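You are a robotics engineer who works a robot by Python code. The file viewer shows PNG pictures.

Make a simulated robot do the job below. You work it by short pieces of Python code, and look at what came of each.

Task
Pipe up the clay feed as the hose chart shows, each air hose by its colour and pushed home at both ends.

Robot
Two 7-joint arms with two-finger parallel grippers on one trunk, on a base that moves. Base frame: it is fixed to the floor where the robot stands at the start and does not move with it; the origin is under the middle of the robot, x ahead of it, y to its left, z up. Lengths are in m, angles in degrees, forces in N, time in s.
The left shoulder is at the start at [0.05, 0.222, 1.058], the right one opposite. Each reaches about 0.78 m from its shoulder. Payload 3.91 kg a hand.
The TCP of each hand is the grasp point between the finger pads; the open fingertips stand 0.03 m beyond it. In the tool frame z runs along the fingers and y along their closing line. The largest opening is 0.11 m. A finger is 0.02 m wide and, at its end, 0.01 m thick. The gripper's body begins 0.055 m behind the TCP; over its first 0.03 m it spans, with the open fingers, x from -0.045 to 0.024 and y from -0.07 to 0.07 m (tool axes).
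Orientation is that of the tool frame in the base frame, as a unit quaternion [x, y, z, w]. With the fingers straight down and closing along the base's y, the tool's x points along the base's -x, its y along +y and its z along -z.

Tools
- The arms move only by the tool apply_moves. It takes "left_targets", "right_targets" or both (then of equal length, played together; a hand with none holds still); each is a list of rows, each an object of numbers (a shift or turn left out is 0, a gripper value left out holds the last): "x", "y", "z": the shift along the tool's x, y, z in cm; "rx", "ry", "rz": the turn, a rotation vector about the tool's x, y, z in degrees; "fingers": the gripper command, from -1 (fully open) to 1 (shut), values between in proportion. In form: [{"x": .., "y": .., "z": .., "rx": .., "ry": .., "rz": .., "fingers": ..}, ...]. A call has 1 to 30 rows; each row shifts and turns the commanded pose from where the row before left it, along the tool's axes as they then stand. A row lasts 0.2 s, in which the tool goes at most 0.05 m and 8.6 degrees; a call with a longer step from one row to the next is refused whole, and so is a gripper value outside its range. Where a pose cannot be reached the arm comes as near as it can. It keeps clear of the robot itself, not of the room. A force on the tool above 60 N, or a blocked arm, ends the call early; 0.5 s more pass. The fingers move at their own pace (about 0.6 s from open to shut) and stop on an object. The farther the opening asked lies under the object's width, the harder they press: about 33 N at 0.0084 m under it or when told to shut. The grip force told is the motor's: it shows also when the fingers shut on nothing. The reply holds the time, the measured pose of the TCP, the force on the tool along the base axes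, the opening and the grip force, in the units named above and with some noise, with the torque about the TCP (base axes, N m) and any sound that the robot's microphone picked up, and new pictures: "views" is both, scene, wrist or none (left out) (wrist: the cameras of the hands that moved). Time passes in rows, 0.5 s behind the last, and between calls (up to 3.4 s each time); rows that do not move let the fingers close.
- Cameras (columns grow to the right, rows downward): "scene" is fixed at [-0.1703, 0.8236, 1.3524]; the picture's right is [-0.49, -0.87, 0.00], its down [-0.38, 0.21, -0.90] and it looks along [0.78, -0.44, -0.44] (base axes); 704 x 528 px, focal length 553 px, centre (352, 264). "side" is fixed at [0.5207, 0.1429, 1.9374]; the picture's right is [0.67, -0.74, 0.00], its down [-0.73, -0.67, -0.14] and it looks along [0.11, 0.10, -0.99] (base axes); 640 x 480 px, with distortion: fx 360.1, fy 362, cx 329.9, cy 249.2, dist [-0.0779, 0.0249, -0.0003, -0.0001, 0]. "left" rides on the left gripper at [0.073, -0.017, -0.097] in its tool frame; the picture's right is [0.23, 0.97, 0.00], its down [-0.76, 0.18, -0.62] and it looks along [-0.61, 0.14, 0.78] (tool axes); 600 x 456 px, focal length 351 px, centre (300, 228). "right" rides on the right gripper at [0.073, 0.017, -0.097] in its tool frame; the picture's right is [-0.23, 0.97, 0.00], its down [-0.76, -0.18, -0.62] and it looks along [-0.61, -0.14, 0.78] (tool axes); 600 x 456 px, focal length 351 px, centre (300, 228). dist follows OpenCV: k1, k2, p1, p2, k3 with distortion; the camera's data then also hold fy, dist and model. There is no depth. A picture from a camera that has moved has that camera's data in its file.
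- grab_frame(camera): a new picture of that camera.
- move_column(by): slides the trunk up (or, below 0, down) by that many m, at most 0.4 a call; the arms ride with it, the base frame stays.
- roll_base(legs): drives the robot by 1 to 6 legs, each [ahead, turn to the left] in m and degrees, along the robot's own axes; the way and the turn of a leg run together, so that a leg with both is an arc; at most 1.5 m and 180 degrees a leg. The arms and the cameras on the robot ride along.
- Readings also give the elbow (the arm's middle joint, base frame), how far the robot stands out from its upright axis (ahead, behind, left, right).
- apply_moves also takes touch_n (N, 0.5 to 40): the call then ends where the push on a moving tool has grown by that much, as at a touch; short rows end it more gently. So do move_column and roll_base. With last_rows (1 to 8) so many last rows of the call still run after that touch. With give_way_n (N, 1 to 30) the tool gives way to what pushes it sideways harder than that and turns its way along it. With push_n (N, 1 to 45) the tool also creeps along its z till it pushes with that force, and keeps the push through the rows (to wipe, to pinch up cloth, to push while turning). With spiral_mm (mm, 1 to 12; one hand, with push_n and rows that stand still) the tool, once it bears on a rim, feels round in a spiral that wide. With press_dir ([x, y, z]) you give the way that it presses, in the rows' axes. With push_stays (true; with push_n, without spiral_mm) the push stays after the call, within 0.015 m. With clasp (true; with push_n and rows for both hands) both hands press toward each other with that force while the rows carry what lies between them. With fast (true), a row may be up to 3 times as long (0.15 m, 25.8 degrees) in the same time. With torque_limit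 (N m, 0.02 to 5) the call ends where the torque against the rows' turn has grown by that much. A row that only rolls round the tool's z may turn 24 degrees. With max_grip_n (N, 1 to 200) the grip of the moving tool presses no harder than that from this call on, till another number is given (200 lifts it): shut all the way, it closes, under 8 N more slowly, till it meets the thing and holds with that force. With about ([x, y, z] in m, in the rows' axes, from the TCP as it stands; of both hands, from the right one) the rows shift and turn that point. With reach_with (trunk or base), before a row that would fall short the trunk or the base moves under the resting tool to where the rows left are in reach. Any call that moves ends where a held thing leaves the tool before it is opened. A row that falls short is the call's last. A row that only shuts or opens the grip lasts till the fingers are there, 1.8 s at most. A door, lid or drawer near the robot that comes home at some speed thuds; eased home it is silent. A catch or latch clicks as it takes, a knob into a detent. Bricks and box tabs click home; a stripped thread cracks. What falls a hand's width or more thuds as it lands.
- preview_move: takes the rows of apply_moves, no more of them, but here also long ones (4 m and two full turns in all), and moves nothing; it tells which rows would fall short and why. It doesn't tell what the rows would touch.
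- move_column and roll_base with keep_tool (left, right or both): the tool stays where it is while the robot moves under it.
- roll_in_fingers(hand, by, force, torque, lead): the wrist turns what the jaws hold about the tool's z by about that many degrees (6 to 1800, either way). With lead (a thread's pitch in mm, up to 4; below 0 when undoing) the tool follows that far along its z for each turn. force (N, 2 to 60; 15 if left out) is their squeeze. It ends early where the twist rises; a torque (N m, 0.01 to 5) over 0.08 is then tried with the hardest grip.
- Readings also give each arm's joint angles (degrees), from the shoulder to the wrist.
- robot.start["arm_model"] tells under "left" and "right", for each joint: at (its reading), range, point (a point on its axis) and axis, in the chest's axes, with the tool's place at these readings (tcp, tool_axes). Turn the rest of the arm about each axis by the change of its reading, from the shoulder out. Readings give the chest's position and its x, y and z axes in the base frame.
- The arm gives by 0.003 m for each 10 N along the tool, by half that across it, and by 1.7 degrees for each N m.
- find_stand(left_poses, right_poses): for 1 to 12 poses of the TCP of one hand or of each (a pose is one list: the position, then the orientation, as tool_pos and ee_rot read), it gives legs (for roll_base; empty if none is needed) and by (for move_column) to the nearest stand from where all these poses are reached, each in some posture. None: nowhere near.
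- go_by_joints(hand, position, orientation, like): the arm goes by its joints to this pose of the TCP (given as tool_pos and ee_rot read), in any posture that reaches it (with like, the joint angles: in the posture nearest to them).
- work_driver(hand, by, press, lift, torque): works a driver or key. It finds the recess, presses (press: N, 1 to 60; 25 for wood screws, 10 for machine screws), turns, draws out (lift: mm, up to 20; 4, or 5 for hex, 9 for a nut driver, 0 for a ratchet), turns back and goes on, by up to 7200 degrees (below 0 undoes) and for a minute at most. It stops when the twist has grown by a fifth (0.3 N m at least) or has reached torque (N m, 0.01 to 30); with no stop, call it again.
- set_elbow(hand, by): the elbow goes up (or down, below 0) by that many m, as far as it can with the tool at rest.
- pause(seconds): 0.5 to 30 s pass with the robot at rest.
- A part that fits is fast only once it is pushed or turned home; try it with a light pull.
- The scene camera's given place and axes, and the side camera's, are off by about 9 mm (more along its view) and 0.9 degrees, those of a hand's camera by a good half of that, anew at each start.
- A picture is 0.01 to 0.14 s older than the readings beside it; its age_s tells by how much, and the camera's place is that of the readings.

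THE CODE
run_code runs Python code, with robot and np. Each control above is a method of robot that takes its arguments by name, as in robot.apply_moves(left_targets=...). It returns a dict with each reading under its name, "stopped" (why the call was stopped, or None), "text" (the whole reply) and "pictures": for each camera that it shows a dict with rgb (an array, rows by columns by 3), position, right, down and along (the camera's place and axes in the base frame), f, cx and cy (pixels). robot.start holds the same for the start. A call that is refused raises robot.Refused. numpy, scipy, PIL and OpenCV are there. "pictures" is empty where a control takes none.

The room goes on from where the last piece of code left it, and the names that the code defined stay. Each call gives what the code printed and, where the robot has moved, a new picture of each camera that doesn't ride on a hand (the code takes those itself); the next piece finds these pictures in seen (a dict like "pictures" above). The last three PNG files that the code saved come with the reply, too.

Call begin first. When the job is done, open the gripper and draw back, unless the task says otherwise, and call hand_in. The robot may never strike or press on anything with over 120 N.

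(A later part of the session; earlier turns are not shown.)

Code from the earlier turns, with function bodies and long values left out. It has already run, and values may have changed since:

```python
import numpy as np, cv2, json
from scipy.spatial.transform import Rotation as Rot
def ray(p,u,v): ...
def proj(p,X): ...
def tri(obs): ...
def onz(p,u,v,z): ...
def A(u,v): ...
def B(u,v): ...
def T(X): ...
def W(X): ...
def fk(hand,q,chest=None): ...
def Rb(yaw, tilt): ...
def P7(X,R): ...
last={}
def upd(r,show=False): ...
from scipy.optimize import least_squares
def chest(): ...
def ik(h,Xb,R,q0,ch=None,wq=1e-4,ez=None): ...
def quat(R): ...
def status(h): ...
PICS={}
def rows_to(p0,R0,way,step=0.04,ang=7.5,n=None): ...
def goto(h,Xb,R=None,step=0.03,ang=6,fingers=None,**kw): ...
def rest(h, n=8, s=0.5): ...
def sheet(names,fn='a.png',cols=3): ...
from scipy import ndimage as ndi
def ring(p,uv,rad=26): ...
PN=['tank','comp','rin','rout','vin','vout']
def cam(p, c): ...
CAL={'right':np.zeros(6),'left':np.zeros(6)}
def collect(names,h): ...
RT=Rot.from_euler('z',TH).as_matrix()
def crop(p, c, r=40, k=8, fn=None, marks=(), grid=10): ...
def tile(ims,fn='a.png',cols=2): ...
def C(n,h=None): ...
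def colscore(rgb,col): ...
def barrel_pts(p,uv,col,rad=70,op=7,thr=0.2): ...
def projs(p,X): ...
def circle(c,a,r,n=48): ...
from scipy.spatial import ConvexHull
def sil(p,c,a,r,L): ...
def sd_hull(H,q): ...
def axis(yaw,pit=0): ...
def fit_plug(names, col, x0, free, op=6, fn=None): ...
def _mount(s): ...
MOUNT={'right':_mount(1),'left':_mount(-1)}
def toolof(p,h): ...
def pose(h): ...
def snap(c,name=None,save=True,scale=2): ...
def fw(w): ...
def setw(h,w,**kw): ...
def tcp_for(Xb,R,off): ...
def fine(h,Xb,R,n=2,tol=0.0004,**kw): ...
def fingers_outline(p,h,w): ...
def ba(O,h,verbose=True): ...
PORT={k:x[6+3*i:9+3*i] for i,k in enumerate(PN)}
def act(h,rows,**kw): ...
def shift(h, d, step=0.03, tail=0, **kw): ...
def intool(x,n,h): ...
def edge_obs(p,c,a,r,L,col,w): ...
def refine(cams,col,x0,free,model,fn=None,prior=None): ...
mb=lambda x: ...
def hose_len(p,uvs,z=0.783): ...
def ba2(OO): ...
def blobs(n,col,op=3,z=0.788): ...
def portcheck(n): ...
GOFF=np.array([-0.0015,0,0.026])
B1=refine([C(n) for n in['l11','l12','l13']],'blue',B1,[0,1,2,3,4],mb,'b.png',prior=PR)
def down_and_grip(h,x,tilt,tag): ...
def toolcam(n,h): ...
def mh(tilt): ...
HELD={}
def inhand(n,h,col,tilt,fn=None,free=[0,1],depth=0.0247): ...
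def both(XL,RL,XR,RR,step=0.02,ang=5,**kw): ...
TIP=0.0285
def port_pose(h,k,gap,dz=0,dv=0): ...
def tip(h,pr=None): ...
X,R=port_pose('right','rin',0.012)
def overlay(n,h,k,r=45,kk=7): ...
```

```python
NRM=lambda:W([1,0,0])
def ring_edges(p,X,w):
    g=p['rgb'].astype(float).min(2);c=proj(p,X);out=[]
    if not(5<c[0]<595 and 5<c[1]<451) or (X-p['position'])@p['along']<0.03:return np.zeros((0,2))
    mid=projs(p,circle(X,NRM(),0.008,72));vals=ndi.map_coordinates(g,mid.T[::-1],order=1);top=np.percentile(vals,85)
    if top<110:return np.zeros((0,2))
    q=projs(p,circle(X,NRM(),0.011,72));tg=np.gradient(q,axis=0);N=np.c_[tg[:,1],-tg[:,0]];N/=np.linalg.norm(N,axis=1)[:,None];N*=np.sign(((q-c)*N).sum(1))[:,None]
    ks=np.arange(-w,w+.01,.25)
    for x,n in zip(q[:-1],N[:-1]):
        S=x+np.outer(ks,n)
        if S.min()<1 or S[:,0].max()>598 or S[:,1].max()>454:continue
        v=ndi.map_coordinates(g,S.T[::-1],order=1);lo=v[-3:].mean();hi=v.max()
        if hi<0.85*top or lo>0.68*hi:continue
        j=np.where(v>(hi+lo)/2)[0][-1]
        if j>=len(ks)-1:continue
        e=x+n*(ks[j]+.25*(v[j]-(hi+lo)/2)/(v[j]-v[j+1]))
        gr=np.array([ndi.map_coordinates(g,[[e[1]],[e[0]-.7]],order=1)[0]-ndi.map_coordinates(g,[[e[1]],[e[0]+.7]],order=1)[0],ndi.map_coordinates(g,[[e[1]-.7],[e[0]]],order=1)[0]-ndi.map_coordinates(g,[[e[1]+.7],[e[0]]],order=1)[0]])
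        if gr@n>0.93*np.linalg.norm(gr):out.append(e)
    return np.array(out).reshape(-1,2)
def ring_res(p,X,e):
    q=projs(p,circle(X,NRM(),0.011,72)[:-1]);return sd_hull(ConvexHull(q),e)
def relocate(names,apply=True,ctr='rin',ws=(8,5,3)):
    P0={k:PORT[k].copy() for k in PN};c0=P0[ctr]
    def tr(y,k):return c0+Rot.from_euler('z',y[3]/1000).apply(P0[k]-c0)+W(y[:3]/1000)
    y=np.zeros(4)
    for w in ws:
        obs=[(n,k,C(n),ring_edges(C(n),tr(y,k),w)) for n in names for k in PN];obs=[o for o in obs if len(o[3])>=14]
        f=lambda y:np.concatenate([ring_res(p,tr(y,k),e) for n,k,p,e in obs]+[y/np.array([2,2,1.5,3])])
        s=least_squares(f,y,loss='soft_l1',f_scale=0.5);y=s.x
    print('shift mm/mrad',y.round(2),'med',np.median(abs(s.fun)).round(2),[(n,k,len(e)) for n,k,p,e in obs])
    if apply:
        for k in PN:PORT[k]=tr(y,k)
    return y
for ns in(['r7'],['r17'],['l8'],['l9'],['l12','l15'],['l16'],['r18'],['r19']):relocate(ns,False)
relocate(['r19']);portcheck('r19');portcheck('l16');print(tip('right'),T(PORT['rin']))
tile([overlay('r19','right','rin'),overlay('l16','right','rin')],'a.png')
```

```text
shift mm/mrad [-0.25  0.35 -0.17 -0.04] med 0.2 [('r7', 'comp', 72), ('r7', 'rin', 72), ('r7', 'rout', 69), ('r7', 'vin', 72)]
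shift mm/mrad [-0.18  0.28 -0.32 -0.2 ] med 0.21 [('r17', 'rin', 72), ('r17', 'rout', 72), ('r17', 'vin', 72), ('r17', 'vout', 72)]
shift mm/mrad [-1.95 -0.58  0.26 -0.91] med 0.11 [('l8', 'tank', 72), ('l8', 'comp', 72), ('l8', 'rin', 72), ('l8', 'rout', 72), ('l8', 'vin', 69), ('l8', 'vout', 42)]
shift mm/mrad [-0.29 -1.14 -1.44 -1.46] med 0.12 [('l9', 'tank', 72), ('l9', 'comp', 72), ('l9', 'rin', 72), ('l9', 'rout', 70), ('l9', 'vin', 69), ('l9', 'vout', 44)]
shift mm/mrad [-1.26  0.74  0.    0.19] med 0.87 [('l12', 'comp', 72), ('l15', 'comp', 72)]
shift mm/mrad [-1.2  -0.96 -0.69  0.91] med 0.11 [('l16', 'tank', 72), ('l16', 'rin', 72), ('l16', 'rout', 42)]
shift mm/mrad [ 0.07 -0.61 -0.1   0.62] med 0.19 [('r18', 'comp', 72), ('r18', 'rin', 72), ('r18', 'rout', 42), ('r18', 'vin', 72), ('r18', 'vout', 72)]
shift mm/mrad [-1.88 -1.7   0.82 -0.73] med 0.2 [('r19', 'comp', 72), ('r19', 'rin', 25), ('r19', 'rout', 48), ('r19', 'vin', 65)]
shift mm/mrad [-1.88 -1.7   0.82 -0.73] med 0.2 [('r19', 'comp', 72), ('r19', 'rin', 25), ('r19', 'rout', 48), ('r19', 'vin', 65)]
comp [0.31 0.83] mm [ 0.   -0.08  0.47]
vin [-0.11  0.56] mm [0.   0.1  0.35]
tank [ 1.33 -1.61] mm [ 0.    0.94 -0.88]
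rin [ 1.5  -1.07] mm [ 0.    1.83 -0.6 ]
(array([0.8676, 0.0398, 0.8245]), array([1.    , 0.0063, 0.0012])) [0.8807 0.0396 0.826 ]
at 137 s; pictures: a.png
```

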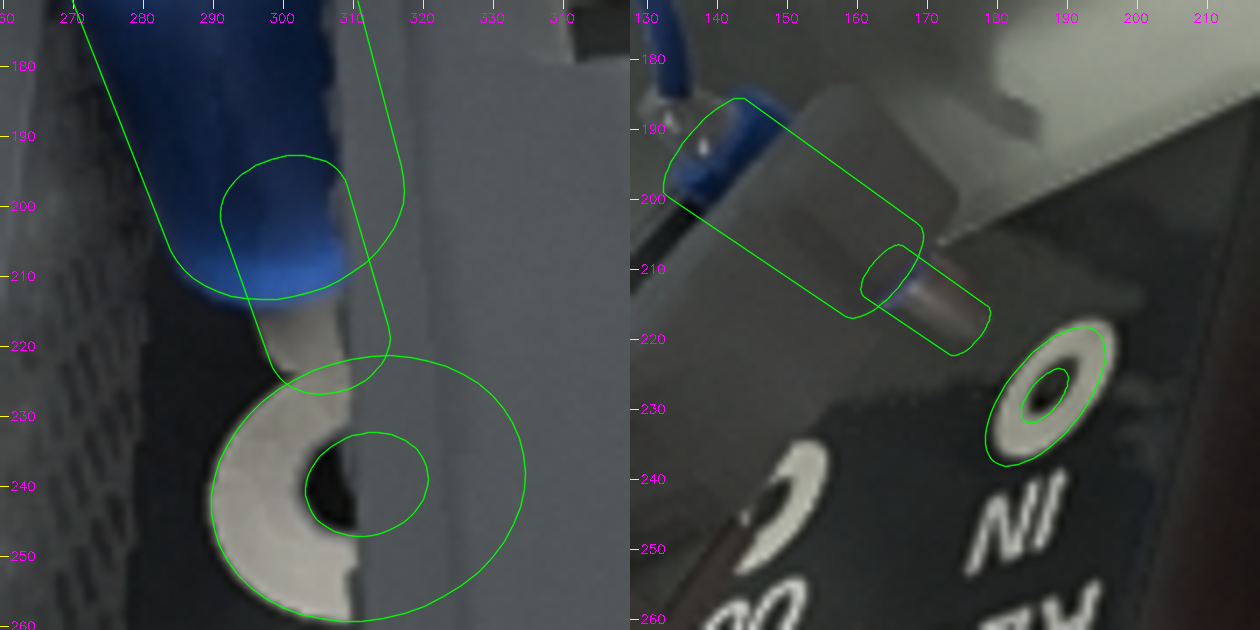

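```python
cnt=[100]
def look(h,k,ws=(7,4,3)):
    cnt[0]+=1;n=h[0]+str(cnt[0]);p=snap(h,n,save=False);relocate([n],ctr=k,ws=ws)
    t,a=tip(h,p['tool']);e=T(PORT[k])-t;print(n,'port-tip mm',(e*1000).round(2),'axis',a.round(3));return n,e
def approach(h,k,gaps=(0.006,0.003,0.002)):
    n,e=look(h,k)
    for g in gaps:
        shift(h,e-[g,0,0],step=0.004,touch_n=3);n,e=look(h,k)
    return n,e
n,e=approach('right','rin');status('right')
snap('left','l17',save=False)
tile([overlay(n,'right','rin'),overlay('l17','right','rin')],'a.png')
```

```text
shift mm/mrad [ 0.    0.   -0.   -0.04] med 0.2 [('r101', 'comp', 72), ('r101', 'rin', 25), ('r101', 'rout', 48), ('r101', 'vin', 65)]
r101 port-tip mm [13.08 -0.22  1.53] axis [1.    0.006 0.001]
shift mm/mrad [ 1.67  0.25 -0.22 -0.96] med 0.17 [('r102', 'comp', 72), ('r102', 'rout', 72), ('r102', 'vin', 48)]
r102 port-tip mm [ 5.58 -0.31 -0.46] axis [1.    0.006 0.001]
shift mm/mrad [-0.61  0.42 -0.8   0.07] med 0.15 [('r103', 'comp', 72), ('r103', 'rout', 72), ('r103', 'vin', 43)]
r103 port-tip mm [ 3.   -0.01 -0.47] axis [1.    0.005 0.001]
shift mm/mrad [ 0.03  0.04  0.05 -0.07] med 0.16 [('r104', 'comp', 72), ('r104', 'rout', 72), ('r104', 'vin', 43)]
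r104 port-tip mm [ 3.   -0.01 -0.33] axis [1.    0.005 0.001]
right tcp [0.8443 0.0397 0.85  ] z [ 0.26  -0.    -0.966] y [-0.005  1.    -0.001] F [-0.3 -0.2  0. ] w 0.0135 g 33.6 q [78.6, 18.7, -79.4, 77.5, 67.0, -83.9, 46.3] el [ 0.582 -0.153  1.016]
at 139 s; pictures: scene, side, a.png
```

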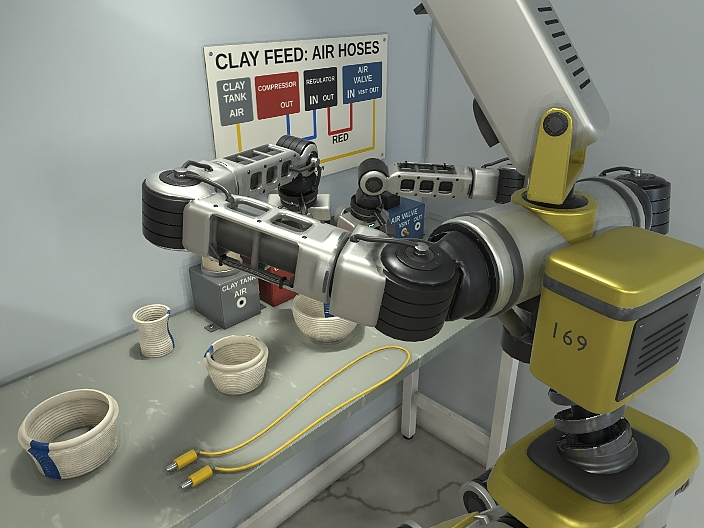

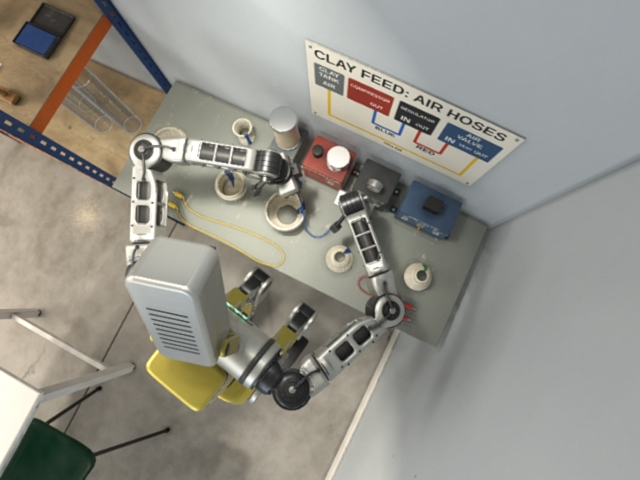

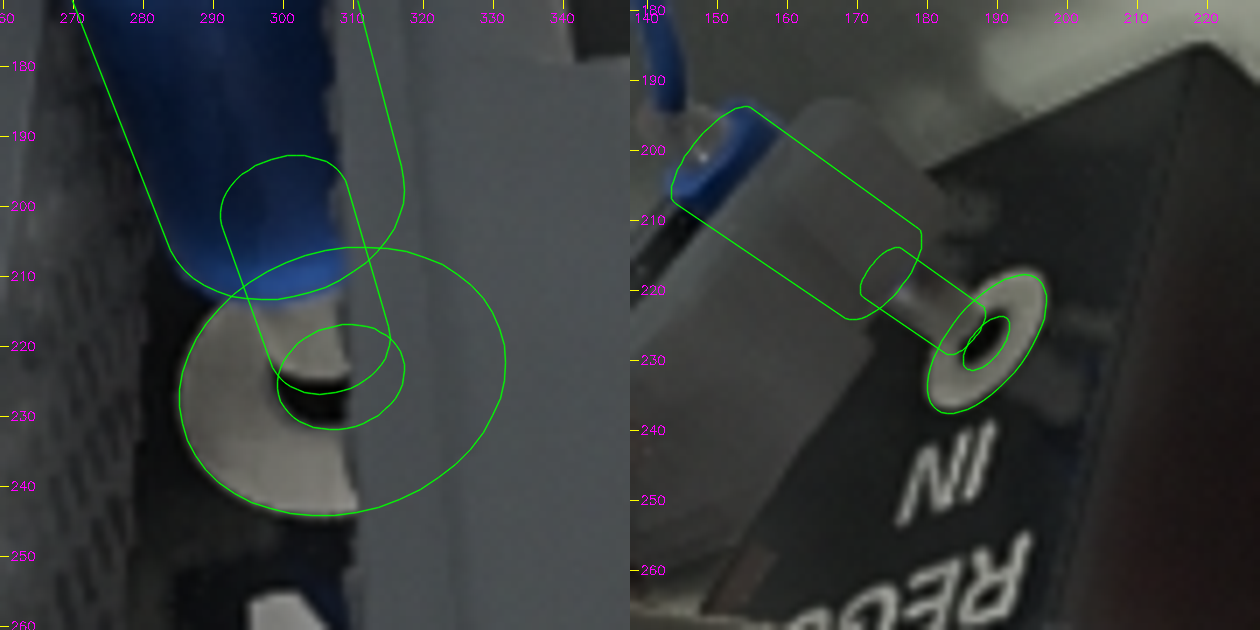

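```python
def log(h,k):
    t,a=tip(h);print('   depth mm',((t-T(PORT[k]))*1000).round(2),'F',T(last[h+'_force']).round(1),'Tq',T(last[h+'_torque']).round(2),'w',last[h+'_gripper_width'])
for i in range(7):
    r=shift('right',[0.003,0,0],step=0.001,tail=3,touch_n=8);log('right','rin')
    if r['stopped'] or np.linalg.norm(last['right_force'])>10:break
n,e=look('right','rin');snap('left','l17',save=False)
tile([overlay(n,'right','rin'),overlay('l17','right','rin')],'a.png')
```

```text
depth mm [ 0.51 -0.3  -1.28] F [-0.7  0.2 -0.2] Tq [-0.02 -0.01  0.01] w 0.0135
   depth mm [ 4.19  0.37 -0.98] F [-1.6 -0.9  0. ] Tq [0.02 0.04 0.01] w 0.0135
   depth mm [5.86 0.35 0.53] F [-5.3 -0.2  0.3] Tq [-0.02  0.11  0.03] w 0.0135
   depth mm [ 9.57  1.15 -1.08] F [-5.4  1.   1.1] Tq [0.01 0.08 0.06] w 0.0135
   depth mm [10.77  1.08 -0.13] F [-8.1 -0.2  1.5] Tq [0.04 0.17 0.01] w 0.0135
>> ['heard: snap']
   depth mm [14.22  0.62 -0.68] F [-9.2 -0.5  2. ] Tq [ 0.01  0.16 -0.02] w 0.0135
   depth mm [15.58  1.1   1.04] F [-11.1  -0.7   1.1] Tq [-0.02  0.22 -0.03] w 0.0135
shift mm/mrad [1.18 0.93 0.86 2.02] med 0.15 [('r105', 'comp', 60), ('r105', 'rout', 72)]
r105 port-tip mm [-14.4   -0.17  -0.18] axis [ 1.     0.    -0.012]
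at 149 s; pictures: scene, side, a.png
```

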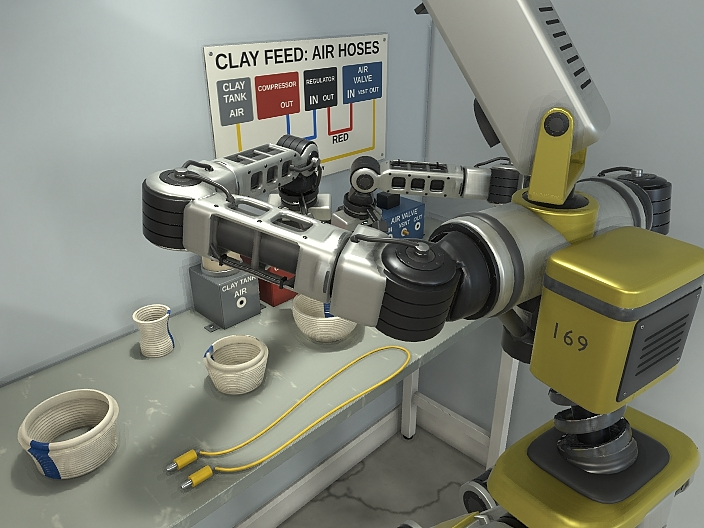

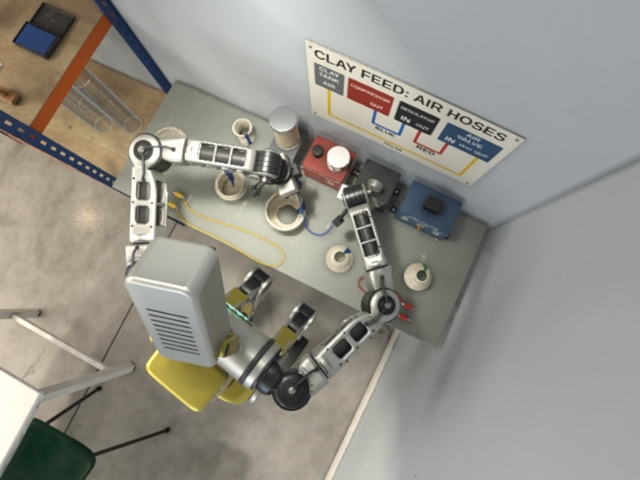

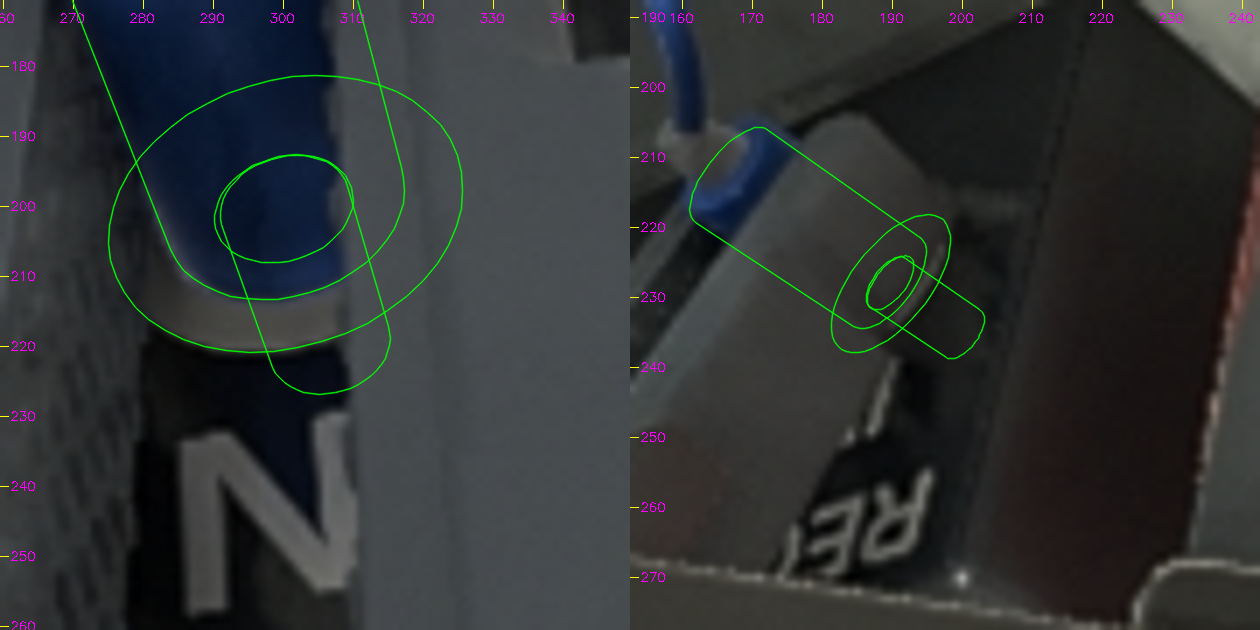

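```python
for i in range(3):
    r=shift('right',[0.0015,0,0],step=0.0005,tail=3);log('right','rin')
    if T(last['right_force'])[0]<-19:break
n,e=look('right','rin')
for i in range(8):
    r=shift('right',[-0.0012,0,0],step=0.0006,tail=3);log('right','rin')
    if T(last['right_force'])[0]>3:break
n2,e=look('right','rin')
tile([overlay(n,'right','rin'),overlay(n2,'right','rin')],'a.png')
```

```text
depth mm [13.6  -0.02  0.02] F [-14.6  -1.2   1.1] Tq [ 0.01  0.23 -0.04] w 0.0135
   depth mm [13.67 -0.2  -1.6 ] F [-20.7   0.6   1.8] Tq [ 0.01  0.29 -0.03] w 0.0135
shift mm/mrad [-0.75 -0.38 -1.72 -0.8 ] med 0.13 [('r106', 'comp', 60), ('r106', 'rout', 72)]
r106 port-tip mm [-14.41  -0.18  -0.12] axis [ 1.    -0.    -0.021]
   depth mm [14.97 -0.64  0.65] F [-17.5  -0.8   1.9] Tq [ 0.    0.29 -0.04] w 0.0135
   depth mm [13.76 -1.26  2.02] F [-12.6   0.1   0. ] Tq [-0.01  0.24 -0.03] w 0.0135
   depth mm [14.96  0.57  0.11] F [-10.7  -0.6   1.4] Tq [-0.02  0.18  0.03] w 0.0135
   depth mm [14.91  0.62  0.16] F [-10.2   0.2   1.3] Tq [0.   0.18 0.04] w 0.0135
   depth mm [15.55  0.43  1.11] F [-6.2  0.9 -0.7] Tq [-0.02  0.14 -0.01] w 0.0135
   depth mm [15.62  0.23  1.64] F [-2.6  0.4  0.8] Tq [0.   0.07 0.02] w 0.0135
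   depth mm [15.33 -1.13  2.4 ] F [ 2.   2.1 -2.1] Tq [0.02 0.01 0.02] w 0.0135
   depth mm [14.64 -0.92  0.58] F [ 5.9  1.5 -0.7] Tq [ 0.03 -0.11  0.08] w 0.0135
shift mm/mrad [ 0.21 -1.03  0.29 -0.33] med 0.15 [('r107', 'comp', 61), ('r107', 'rout', 72)]
r107 port-tip mm [-14.44  -0.11  -0.28] axis [1.    0.    0.005]
at 160 s; pictures: scene, side, a.png
```

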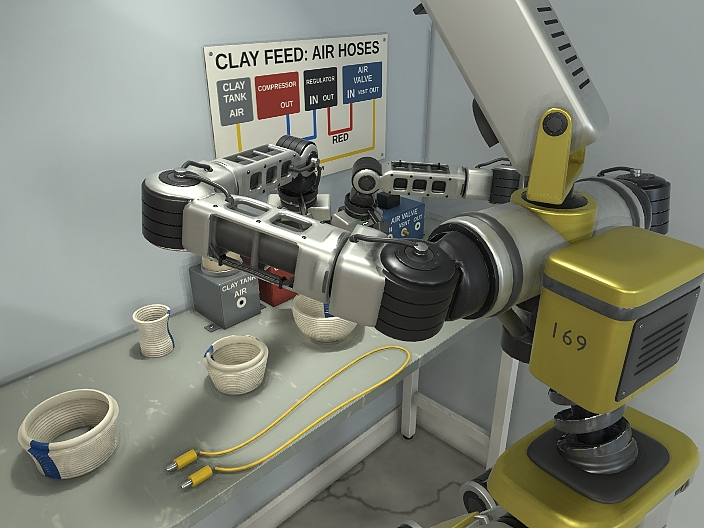

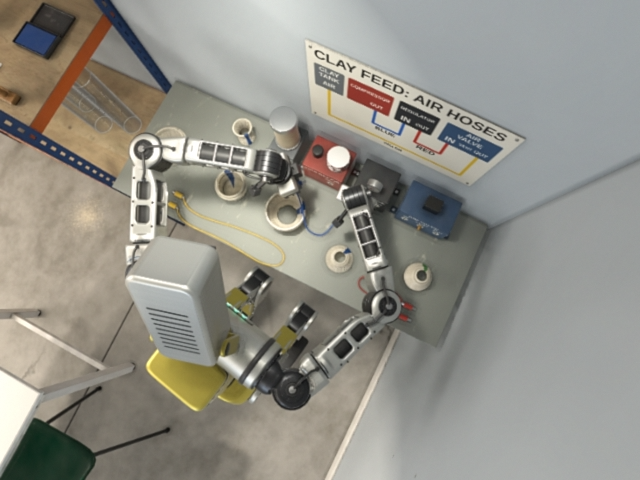

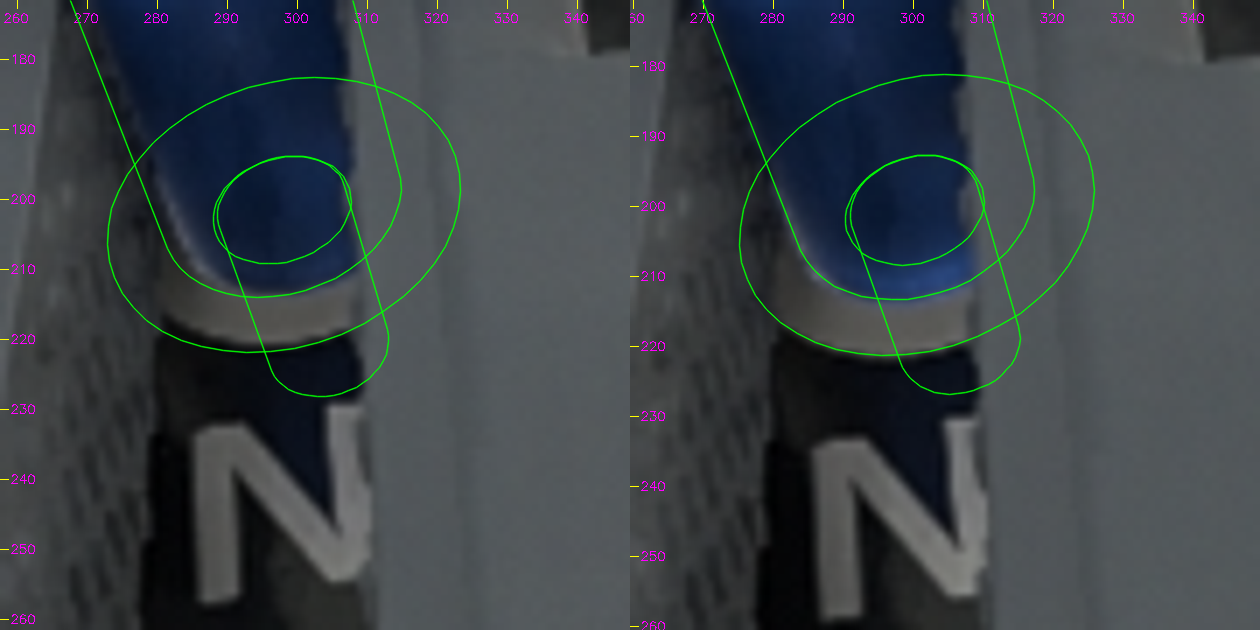

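```python
def release(h):
    f=T(last[h+'_force'])[0]
    shift(h,[np.clip(f/3000,-0.002,0.003),0,0],step=0.001,tail=2);print('F before opening',T(last[h+'_force']).round(1))
    setw(h,0.028)
    shift(h,[-0.012,0,0.045],step=0.008,touch_n=6);status(h)
release('right');snap('right','r20')
goto('right',[0.79,-0.10,0.98],Rb(40,15))
X,R=port_pose('left','comp',0.03)
goto('left',X+[0,0.01,0.05],R,step=0.015)
X,R=port_pose('left','comp',0.014);goto('left',X,R,step=0.01);status('left');status('right')
n,e=approach('left','comp',gaps=(0.007,0.003))
snap('right','r21')
tile([overlay(n,'left','comp'),overlay('r21','left','comp')],'a.png')
```

```text
F before opening [ 0.5 -0.   0. ]
right tcp [0.8497 0.0403 0.8954] z [ 0.259 -0.001 -0.966] y [ 0.001  1.    -0.001] F [-0.4 -0.7 -0.9] w 0.0288 g 0.0 q [82.3, 17.7, -76.1, 76.3, 69.3, -88.9, 45.3] el [ 0.589 -0.15   1.037]
left tcp [0.8325 0.144  0.8493] z [ 0.257  0.004 -0.966] y [-0.004  1.     0.003] F [-0.3 -0.3 -0.3] w 0.0133 g 33.2 q [95.5, 15.1, -104.9, 82.4, -97.9, 74.6, -99.6] el [0.699 0.416 1.094]
right tcp [ 0.7932 -0.1004  0.9818] z [ 0.199  0.167 -0.966] y [-0.645  0.764 -0.   ] F [0.6 0.6 0.6] w 0.0288 g 0.0 q [85.8, 41.9, -65.3, 85.0, 87.2, -96.6, -8.9] el [ 0.514 -0.25   1.062]
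shift mm/mrad [-0.19  0.81 -0.09  2.02] med 0.09 [('l108', 'tank', 72), ('l108', 'comp', 30), ('l108', 'rin', 47)]
l108 port-tip mm [13.68  1.34 -0.2 ] axis [ 1.     0.004 -0.002]
shift mm/mrad [-0.19 -0.47 -1.84  0.93] med 0.18 [('l109', 'tank', 53), ('l109', 'comp', 27), ('l109', 'rin', 47)]
l109 port-tip mm [ 6.88 -0.23  0.27] axis [ 1.     0.003 -0.004]
shift mm/mrad [-0.41  1.04  2.67 -0.09] med 0.08 [('l110', 'tank', 44), ('l110', 'rin', 47)]
l110 port-tip mm [2.37 0.4  0.3 ] axis [ 1.     0.005 -0.001]
at 171 s; pictures: scene, side, r20.png, r21.png, a.png
```

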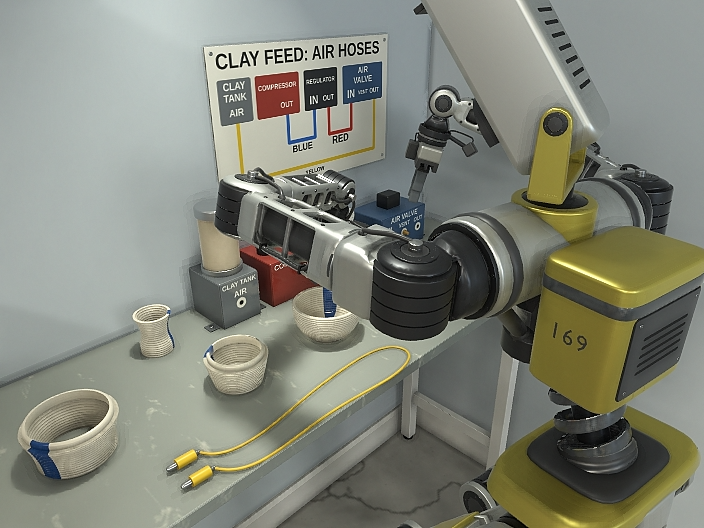

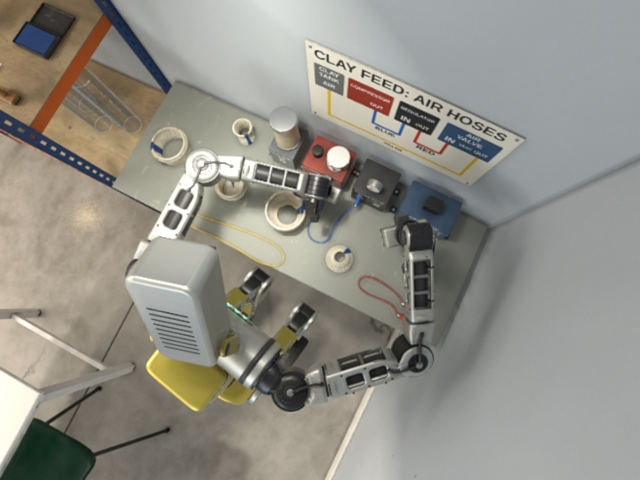

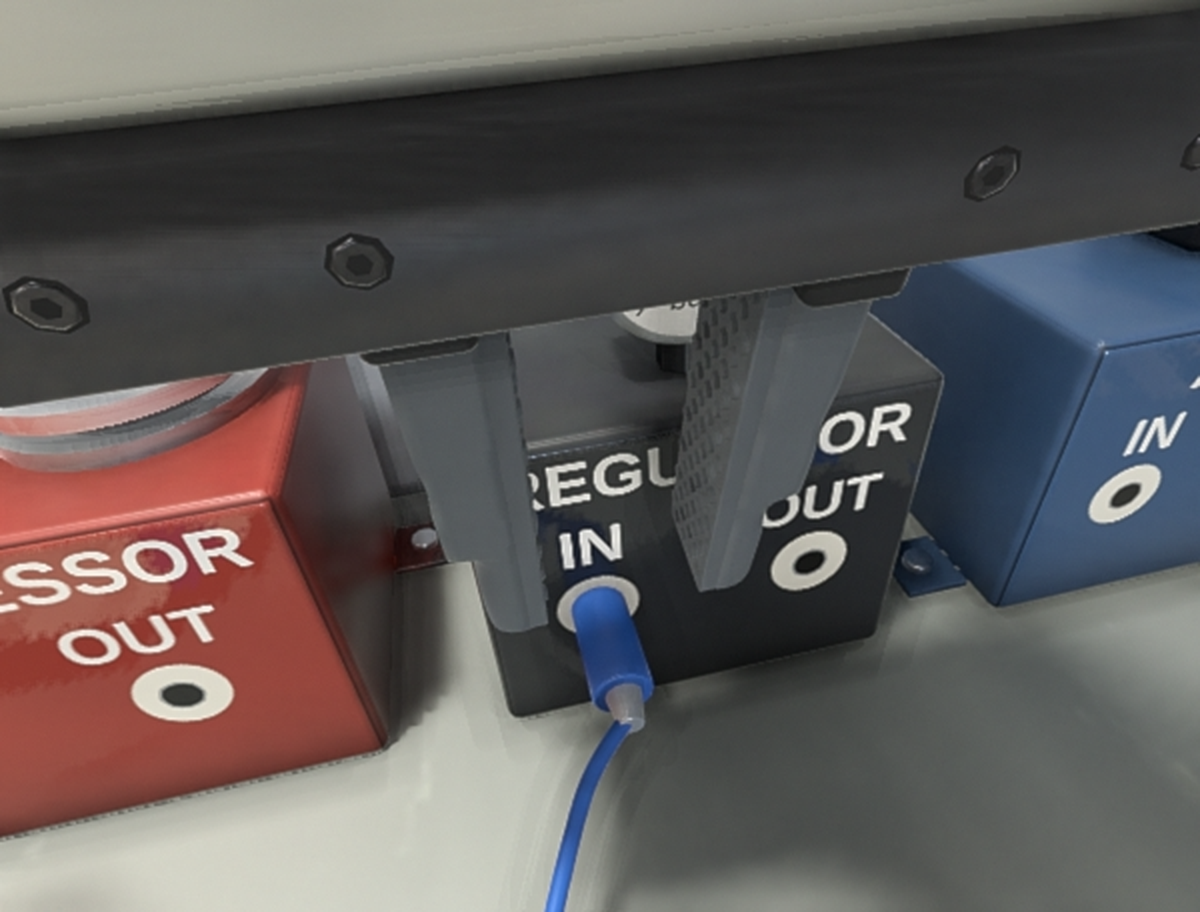

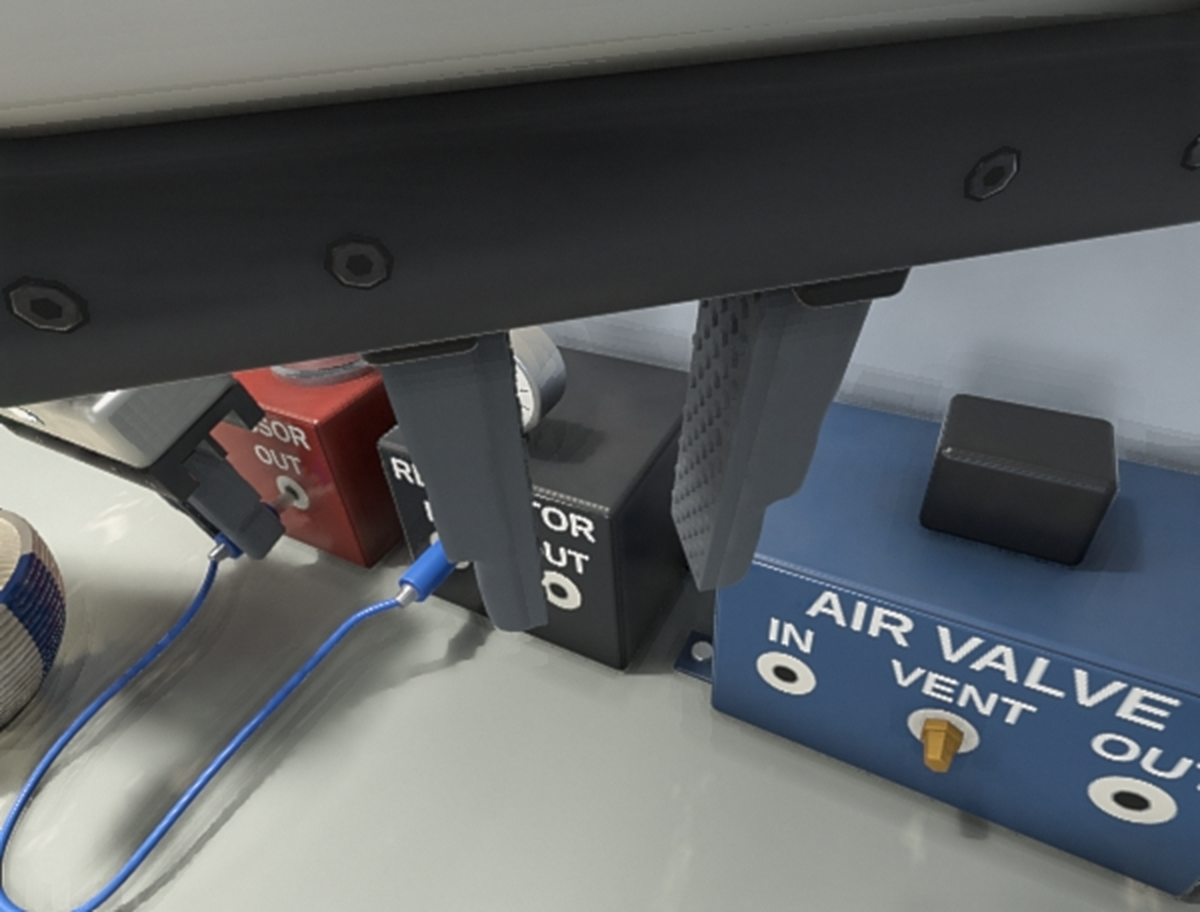

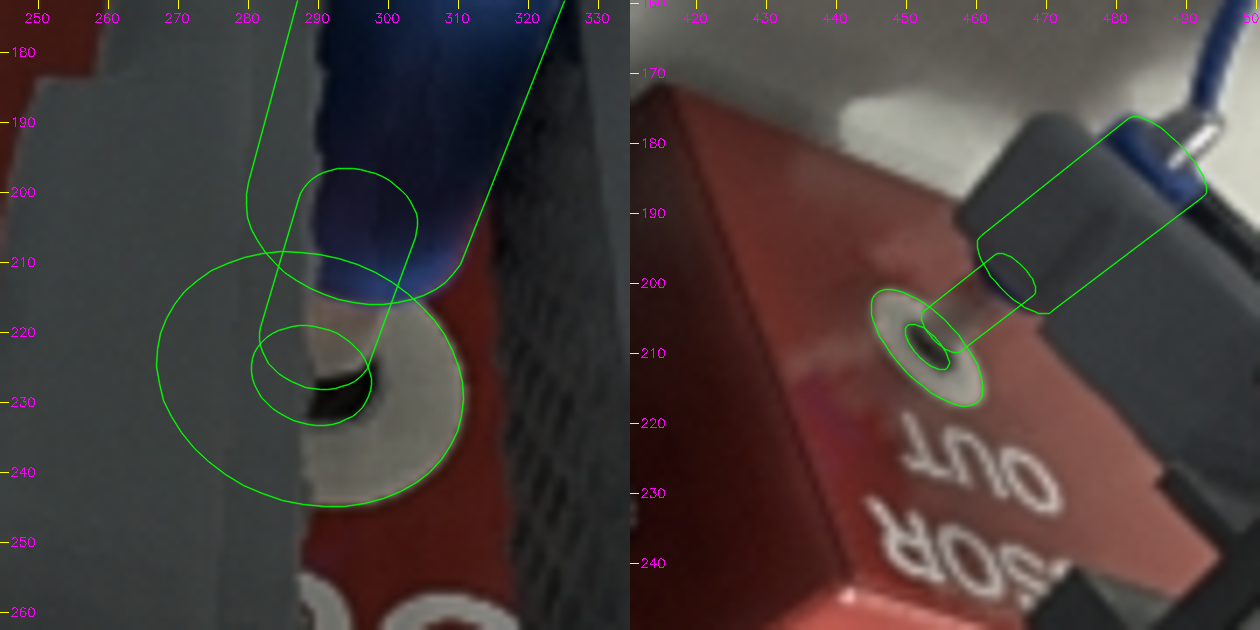

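```python
def push_home(h,k,fmax=18):
    snapd=False
    for i in range(14):
        r=shift(h,[0.0025,0,0],step=0.001,tail=3);log(h,k);snapd|='snap' in r['text']
        F=T(last[h+'_force']);d=(tip(h)[0]-T(PORT[k]))[0]
        if r['stopped'] or -F[0]>fmax or np.hypot(F[1],F[2])>10 or (d<0.004 and -F[0]>8):break
    n,e=look(h,k);print('snap heard',snapd);return snapd,n,e
def pull_test(h,k):
    for i in range(12):
        r=shift(h,[-0.002 if T(last[h+'_force'])[0]<-6 else -0.001,0,0],step=0.001,tail=3)
        if T(last[h+'_force'])[0]>3:break
    log(h,k);return look(h,k)
ok,n,e=push_home('left','comp')
if ok:
    n2,e=pull_test('left','comp');tile([overlay(n,'left','comp'),overlay(n2,'left','comp')],'a.png')
```

```text
depth mm [ 0.41 -1.16 -1.04] F [-1.  -0.8  0.3] Tq [-0.03  0.02 -0.05] w 0.0133
   depth mm [ 2.99 -0.54  0.02] F [-0.4 -1.2  0.6] Tq [-0.01 -0.04  0.02] w 0.0133
   depth mm [ 4.88 -0.71 -0.08] F [-2.5 -0.7  1.3] Tq [0.03 0.   0.03] w 0.0133
   depth mm [6.22 0.01 0.02] F [-2.8  0.6  1.7] Tq [0.   0.01 0.03] w 0.0133
   depth mm [ 8.54 -1.13  0.09] F [-5.7 -0.8  0.7] Tq [ 0.01  0.09 -0.07] w 0.0133
   depth mm [ 9.5  -0.47 -1.1 ] F [-7.2 -0.2  1.9] Tq [0.02 0.1  0.02] w 0.0133
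   depth mm [10.77 -0.5  -0.38] F [-12.    2.3   3.3] Tq [0.03 0.2  0.07] w 0.0133
>> ['heard: snap']
   depth mm [13.3  -1.15 -0.12] F [-9.1  1.4  2.3] Tq [0.04 0.19 0.04] w 0.0133
   depth mm [14.27 -0.24  0.12] F [-11.8   2.8   0.8] Tq [ 0.07  0.26 -0.01] w 0.0133
   depth mm [14.24 -0.78 -1.26] F [-18.5   3.2   3.2] Tq [0.06 0.3  0.03] w 0.0133
shift mm/mrad [-0.23 -0.21 -1.36 -0.05] med 0.11 [('l111', 'rin', 48)]
l111 port-tip mm [-14.46   0.57  -0.1 ] axis [ 1.     0.002 -0.022]
snap heard True
   depth mm [14.31 -0.67  0.86] F [ 4.3 -3.6  0.7] Tq [-0.06 -0.11 -0.11] w 0.0133
shift mm/mrad [ 0.26 -0.31  0.62  0.06] med 0.07 [('l112', 'rin', 48)]
l112 port-tip mm [-14.05   0.36  -0.23] axis [1.    0.003 0.003]
at 191 s; pictures: scene, side, a.png
```

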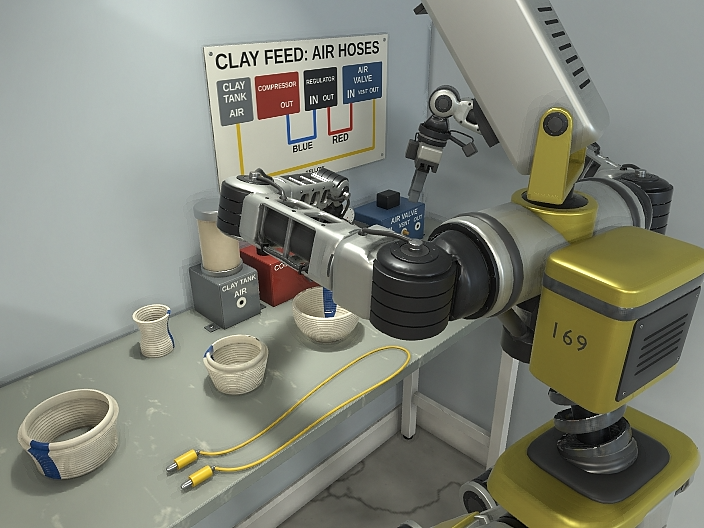

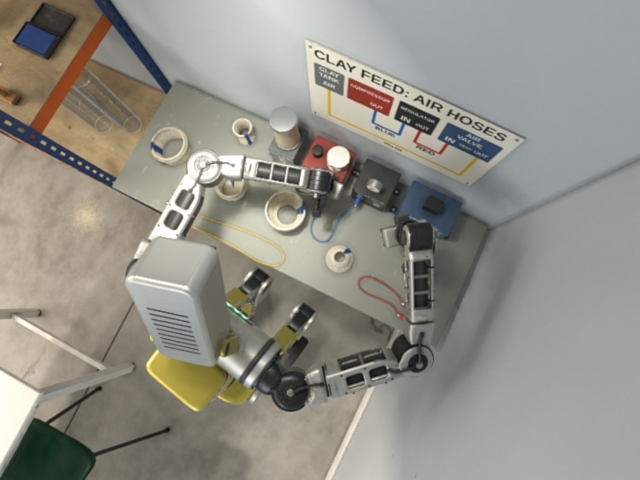

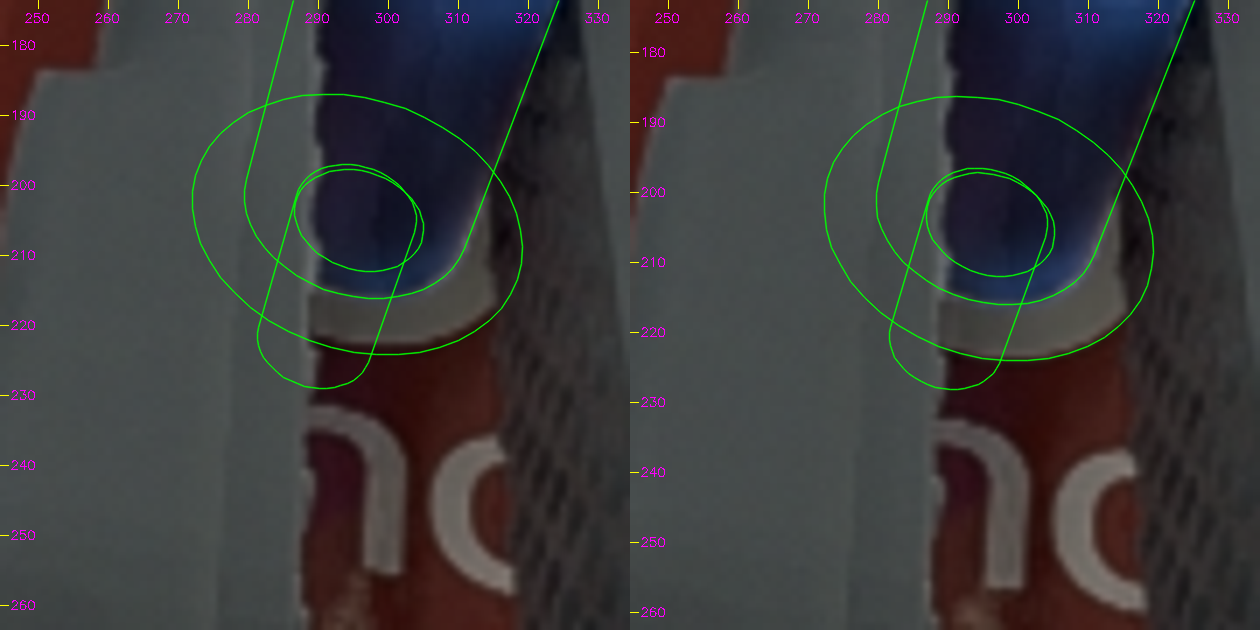

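```python
release('left');snap('left','l20')
goto('left',[0.76,0.22,1.0],Rb(-30,15));status('left')
goto('right',[0.70,-0.13,1.0],Rb(0,15));status('right')
def chest_at(u,v,hd,z=1.06):
    return W([u,v,z]),RT@Rot.from_euler('z',hd,degrees=True).as_matrix()
for st in[(0.315,0.2,-42),(0.30,0.24,-50)]:
    ch=chest_at(*st);print(st)
    for h,X,R,q0,ez in[('left',[0.60,-0.24,0.812],Rb(-90,15),[95,10,-105,60,-90,85,-150],1.08),('left',[0.60,-0.24,0.812],Rb(-90,15),[95,10,-105,60,90,-85,30],1.08),
      ('left',[0.66,0.04,1.04],Rb(-90,15),[95,10,-105,60,90,-85,30],1.15),('left',[0.86,-0.02,0.85],Rb(0,15),[95,10,-105,60,90,-85,90],1.08),
      ('right',[0.40,-0.12,0.95],Rb(-20,15),[80,60,-80,120,90,-100,60],1.1),('right',[0.65,-0.16,0.812],Rb(-90,15),[80,40,-80,90,70,-90,120],1.05)]:
        q,e,a,el=ik(h,X,R,q0,ch,ez=ez);print(h,X,q.round(0),round(e,4),round(a,1),el.round(3))
```

```text
F before opening [ 1.9 -1.8 -0.6]
left tcp [0.8468 0.146  0.8945] z [ 0.259  0.001 -0.966] y [-0.002  1.     0.   ] F [ 0.1 -0.1 -0.3] w 0.0285 g 0.0 q [99.1, 15.2, -101.8, 79.4, -94.3, 78.4, -104.1] el [0.698 0.413 1.108]
left tcp [0.7593 0.2187 1.001 ] z [ 0.228 -0.125 -0.965] y [0.5   0.866 0.006] F [ 0.6 -0.5  0.9] w 0.0285 g 0.0 q [110.3, 36.8, -92.2, 108.8, -83.7, 85.4, -126.8] el [0.662 0.524 1.157]
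right tcp [ 0.6981 -0.1308  0.9976] z [ 0.255  0.002 -0.967] y [-0.002  1.     0.002] F [ 0.6 -0.3  0. ] w 0.0288 g 0.0 q [85.3, 57.8, -61.7, 111.2, 86.6, -102.4, 40.0] el [ 0.448 -0.293  1.065]
(0.315, 0.2, -42)
left [0.6, -0.24, 0.812] [  95.  -12. -114.   56.  -76.   58. -162.] 0.0 0.0 [0.659 0.08  1.078]
left [0.6, -0.24, 0.812] [  95.  -12. -114.   56.  104.  -58.   18.] 0.0 0.0 [0.659 0.08  1.078]
left [0.66, 0.04, 1.04] [113.  45. -81. 119. 109. -90.  29.] 0.0 0.0 [0.785 0.339 1.15 ]
left [0.86, -0.02, 0.85] [  95.   33. -104.   82.   81.  -81.   92.] 0.0 0.0 [0.791 0.264 1.08 ]
right [0.4, -0.12, 0.95] [103.  63. -81. 144. 102. -91.  60.] 0.0049 5.2 [ 0.144 -0.288  1.098]
right [0.65, -0.16, 0.812] [  89.   12. -100.   83.   77.  -87.  120.] 0.0 0.0 [ 0.392 -0.229  1.049]
(0.3, 0.24, -50)
left [0.6, -0.24, 0.812] [  95.   -8. -118.   50.  -71.   57. -165.] 0.0 0.0 [0.644 0.083 1.077]
left [0.6, -0.24, 0.812] [  95.   -8. -118.   50.  109.  -57.   15.] 0.0 0.0 [0.644 0.083 1.077]
left [0.66, 0.04, 1.04] [115.  50. -86. 117. 108. -90.  30.] 0.0 0.0 [0.787 0.338 1.15 ]
left [0.86, -0.02, 0.85] [  96.   38. -105.   79.   82.  -80.   92.] 0.0 0.0 [0.789 0.264 1.08 ]
right [0.4, -0.12, 0.95] [102.  56. -85. 135.  94. -86.  50.] 0.0 0.0 [ 0.097 -0.23   1.099]
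right [0.65, -0.16, 0.812] [  89.   -0. -101.   63.   79.  -83.  105.] 0.0 0.0 [ 0.37  -0.155  1.048]
at 198 s; pictures: scene, side, l20.png
```

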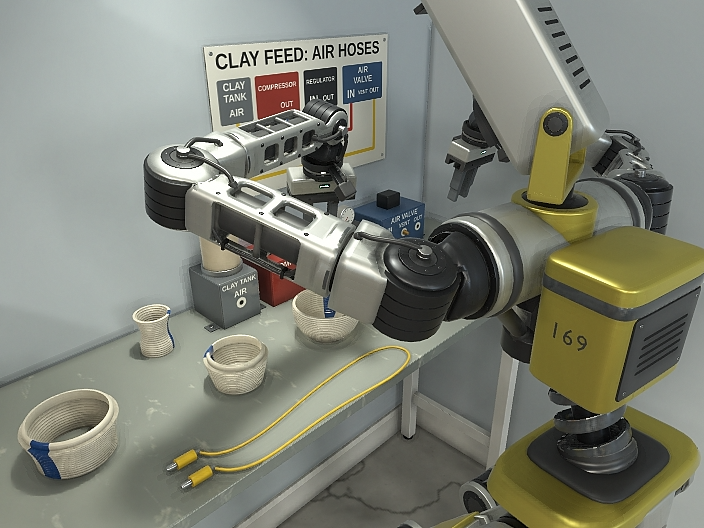

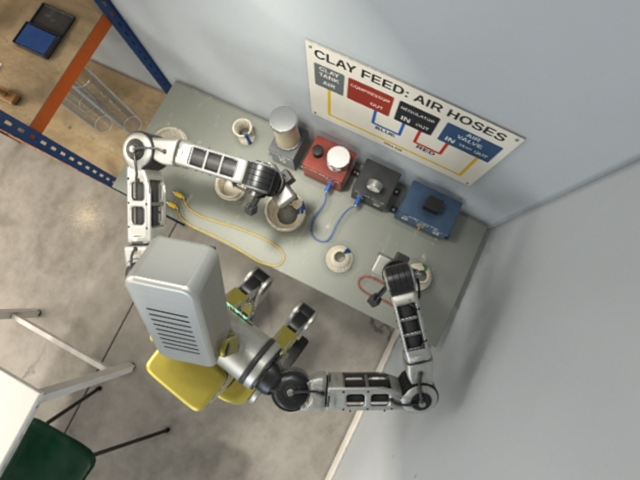

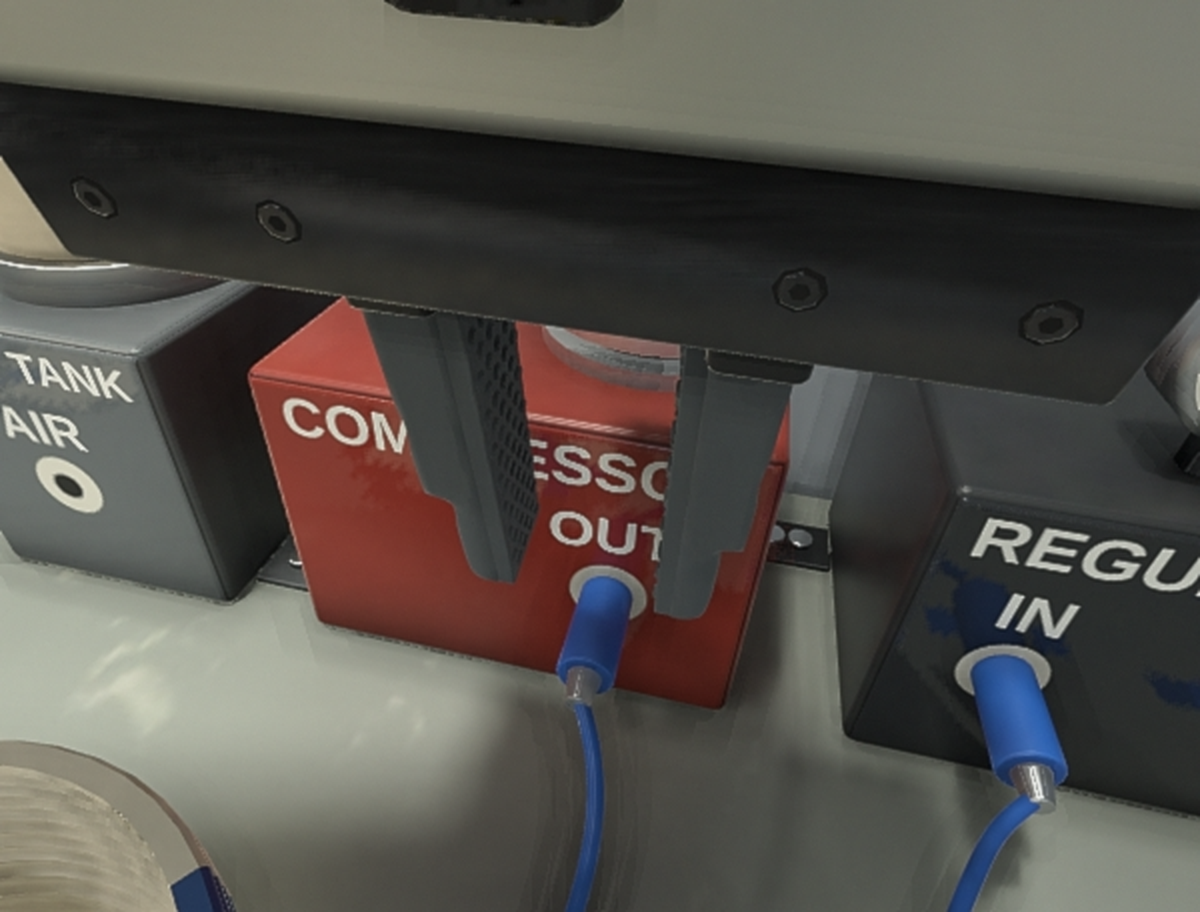

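```python
goto('left',[0.74,0.32,1.03],Rb(-20,15))
X=[0.76,0.28,1.03];R=Rb(-40,15)
q,e,a,el=ik('left',X,R,[105,45,-85,110,97,-90,45],ez=1.14);print(q,e,a,el)
r=upd(robot.go_by_joints(hand='left',position=list(map(float,W(X))),orientation=quat(R),like=list(map(float,q))));status('left')
goto('left',[0.79,0.14,1.02],Rb(-50,15));status('left')
def base():
    x,y,hd=last['robot x, y, heading'];print('base',T([x,y,0])[:2],round(hd-16.8,1),last['stands out'],last['chest position'][2])
r=upd(robot.roll_base(legs=[[0,-20]],keep_tool='both'));base();status('left');status('right')
```

```text
[110.5494  47.8959 -85.343  110.3226 101.4817 -91.2463  35.1092] 2.646155842450649e-07 0.0004943261188749045 [0.6379 0.5776 1.1397]
left tcp [0.7589 0.2775 1.0318] z [ 0.2   -0.164 -0.966] y [0.643 0.766 0.003] F [-0.4 -0.1  0.3] w 0.0285 g 0.0 q [108.4, 47.8, -82.9, 110.6, 100.4, -92.6, 35.5] el [0.642 0.577 1.135]
left tcp [0.7917 0.1412 1.0189] z [ 0.169 -0.198 -0.966] y [0.765 0.645 0.001] F [-0.2 -0.1 -0.4] w 0.0285 g 0.0 q [104.4, 22.2, -83.3, 88.4, 95.9, -89.1, 28.6] el [0.691 0.453 1.14 ]
base [0.3134 0.2007] -31.1 [0.538, 0.293, 0.507, 0.41] 1.0664
left tcp [0.7912 0.1432 1.0199] z [ 0.165 -0.2   -0.966] y [ 0.765  0.643 -0.002] F [-0.2  1.6  0.2] w 0.0285 g 0.0 q [106.6, 51.7, -84.0, 109.1, 96.7, -92.7, 39.5] el [0.747 0.459 1.125]
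right tcp [ 0.6989 -0.1305  0.9976] z [ 0.251 -0.001 -0.968] y [-0.005  1.    -0.002] F [-0.6 -0.5  0.6] w 0.0288 g 0.0 q [89.0, 26.7, -66.5, 90.5, 81.4, -100.7, 30.2] el [ 0.417 -0.256  1.074]
at 209 s; pictures: scene, side
```

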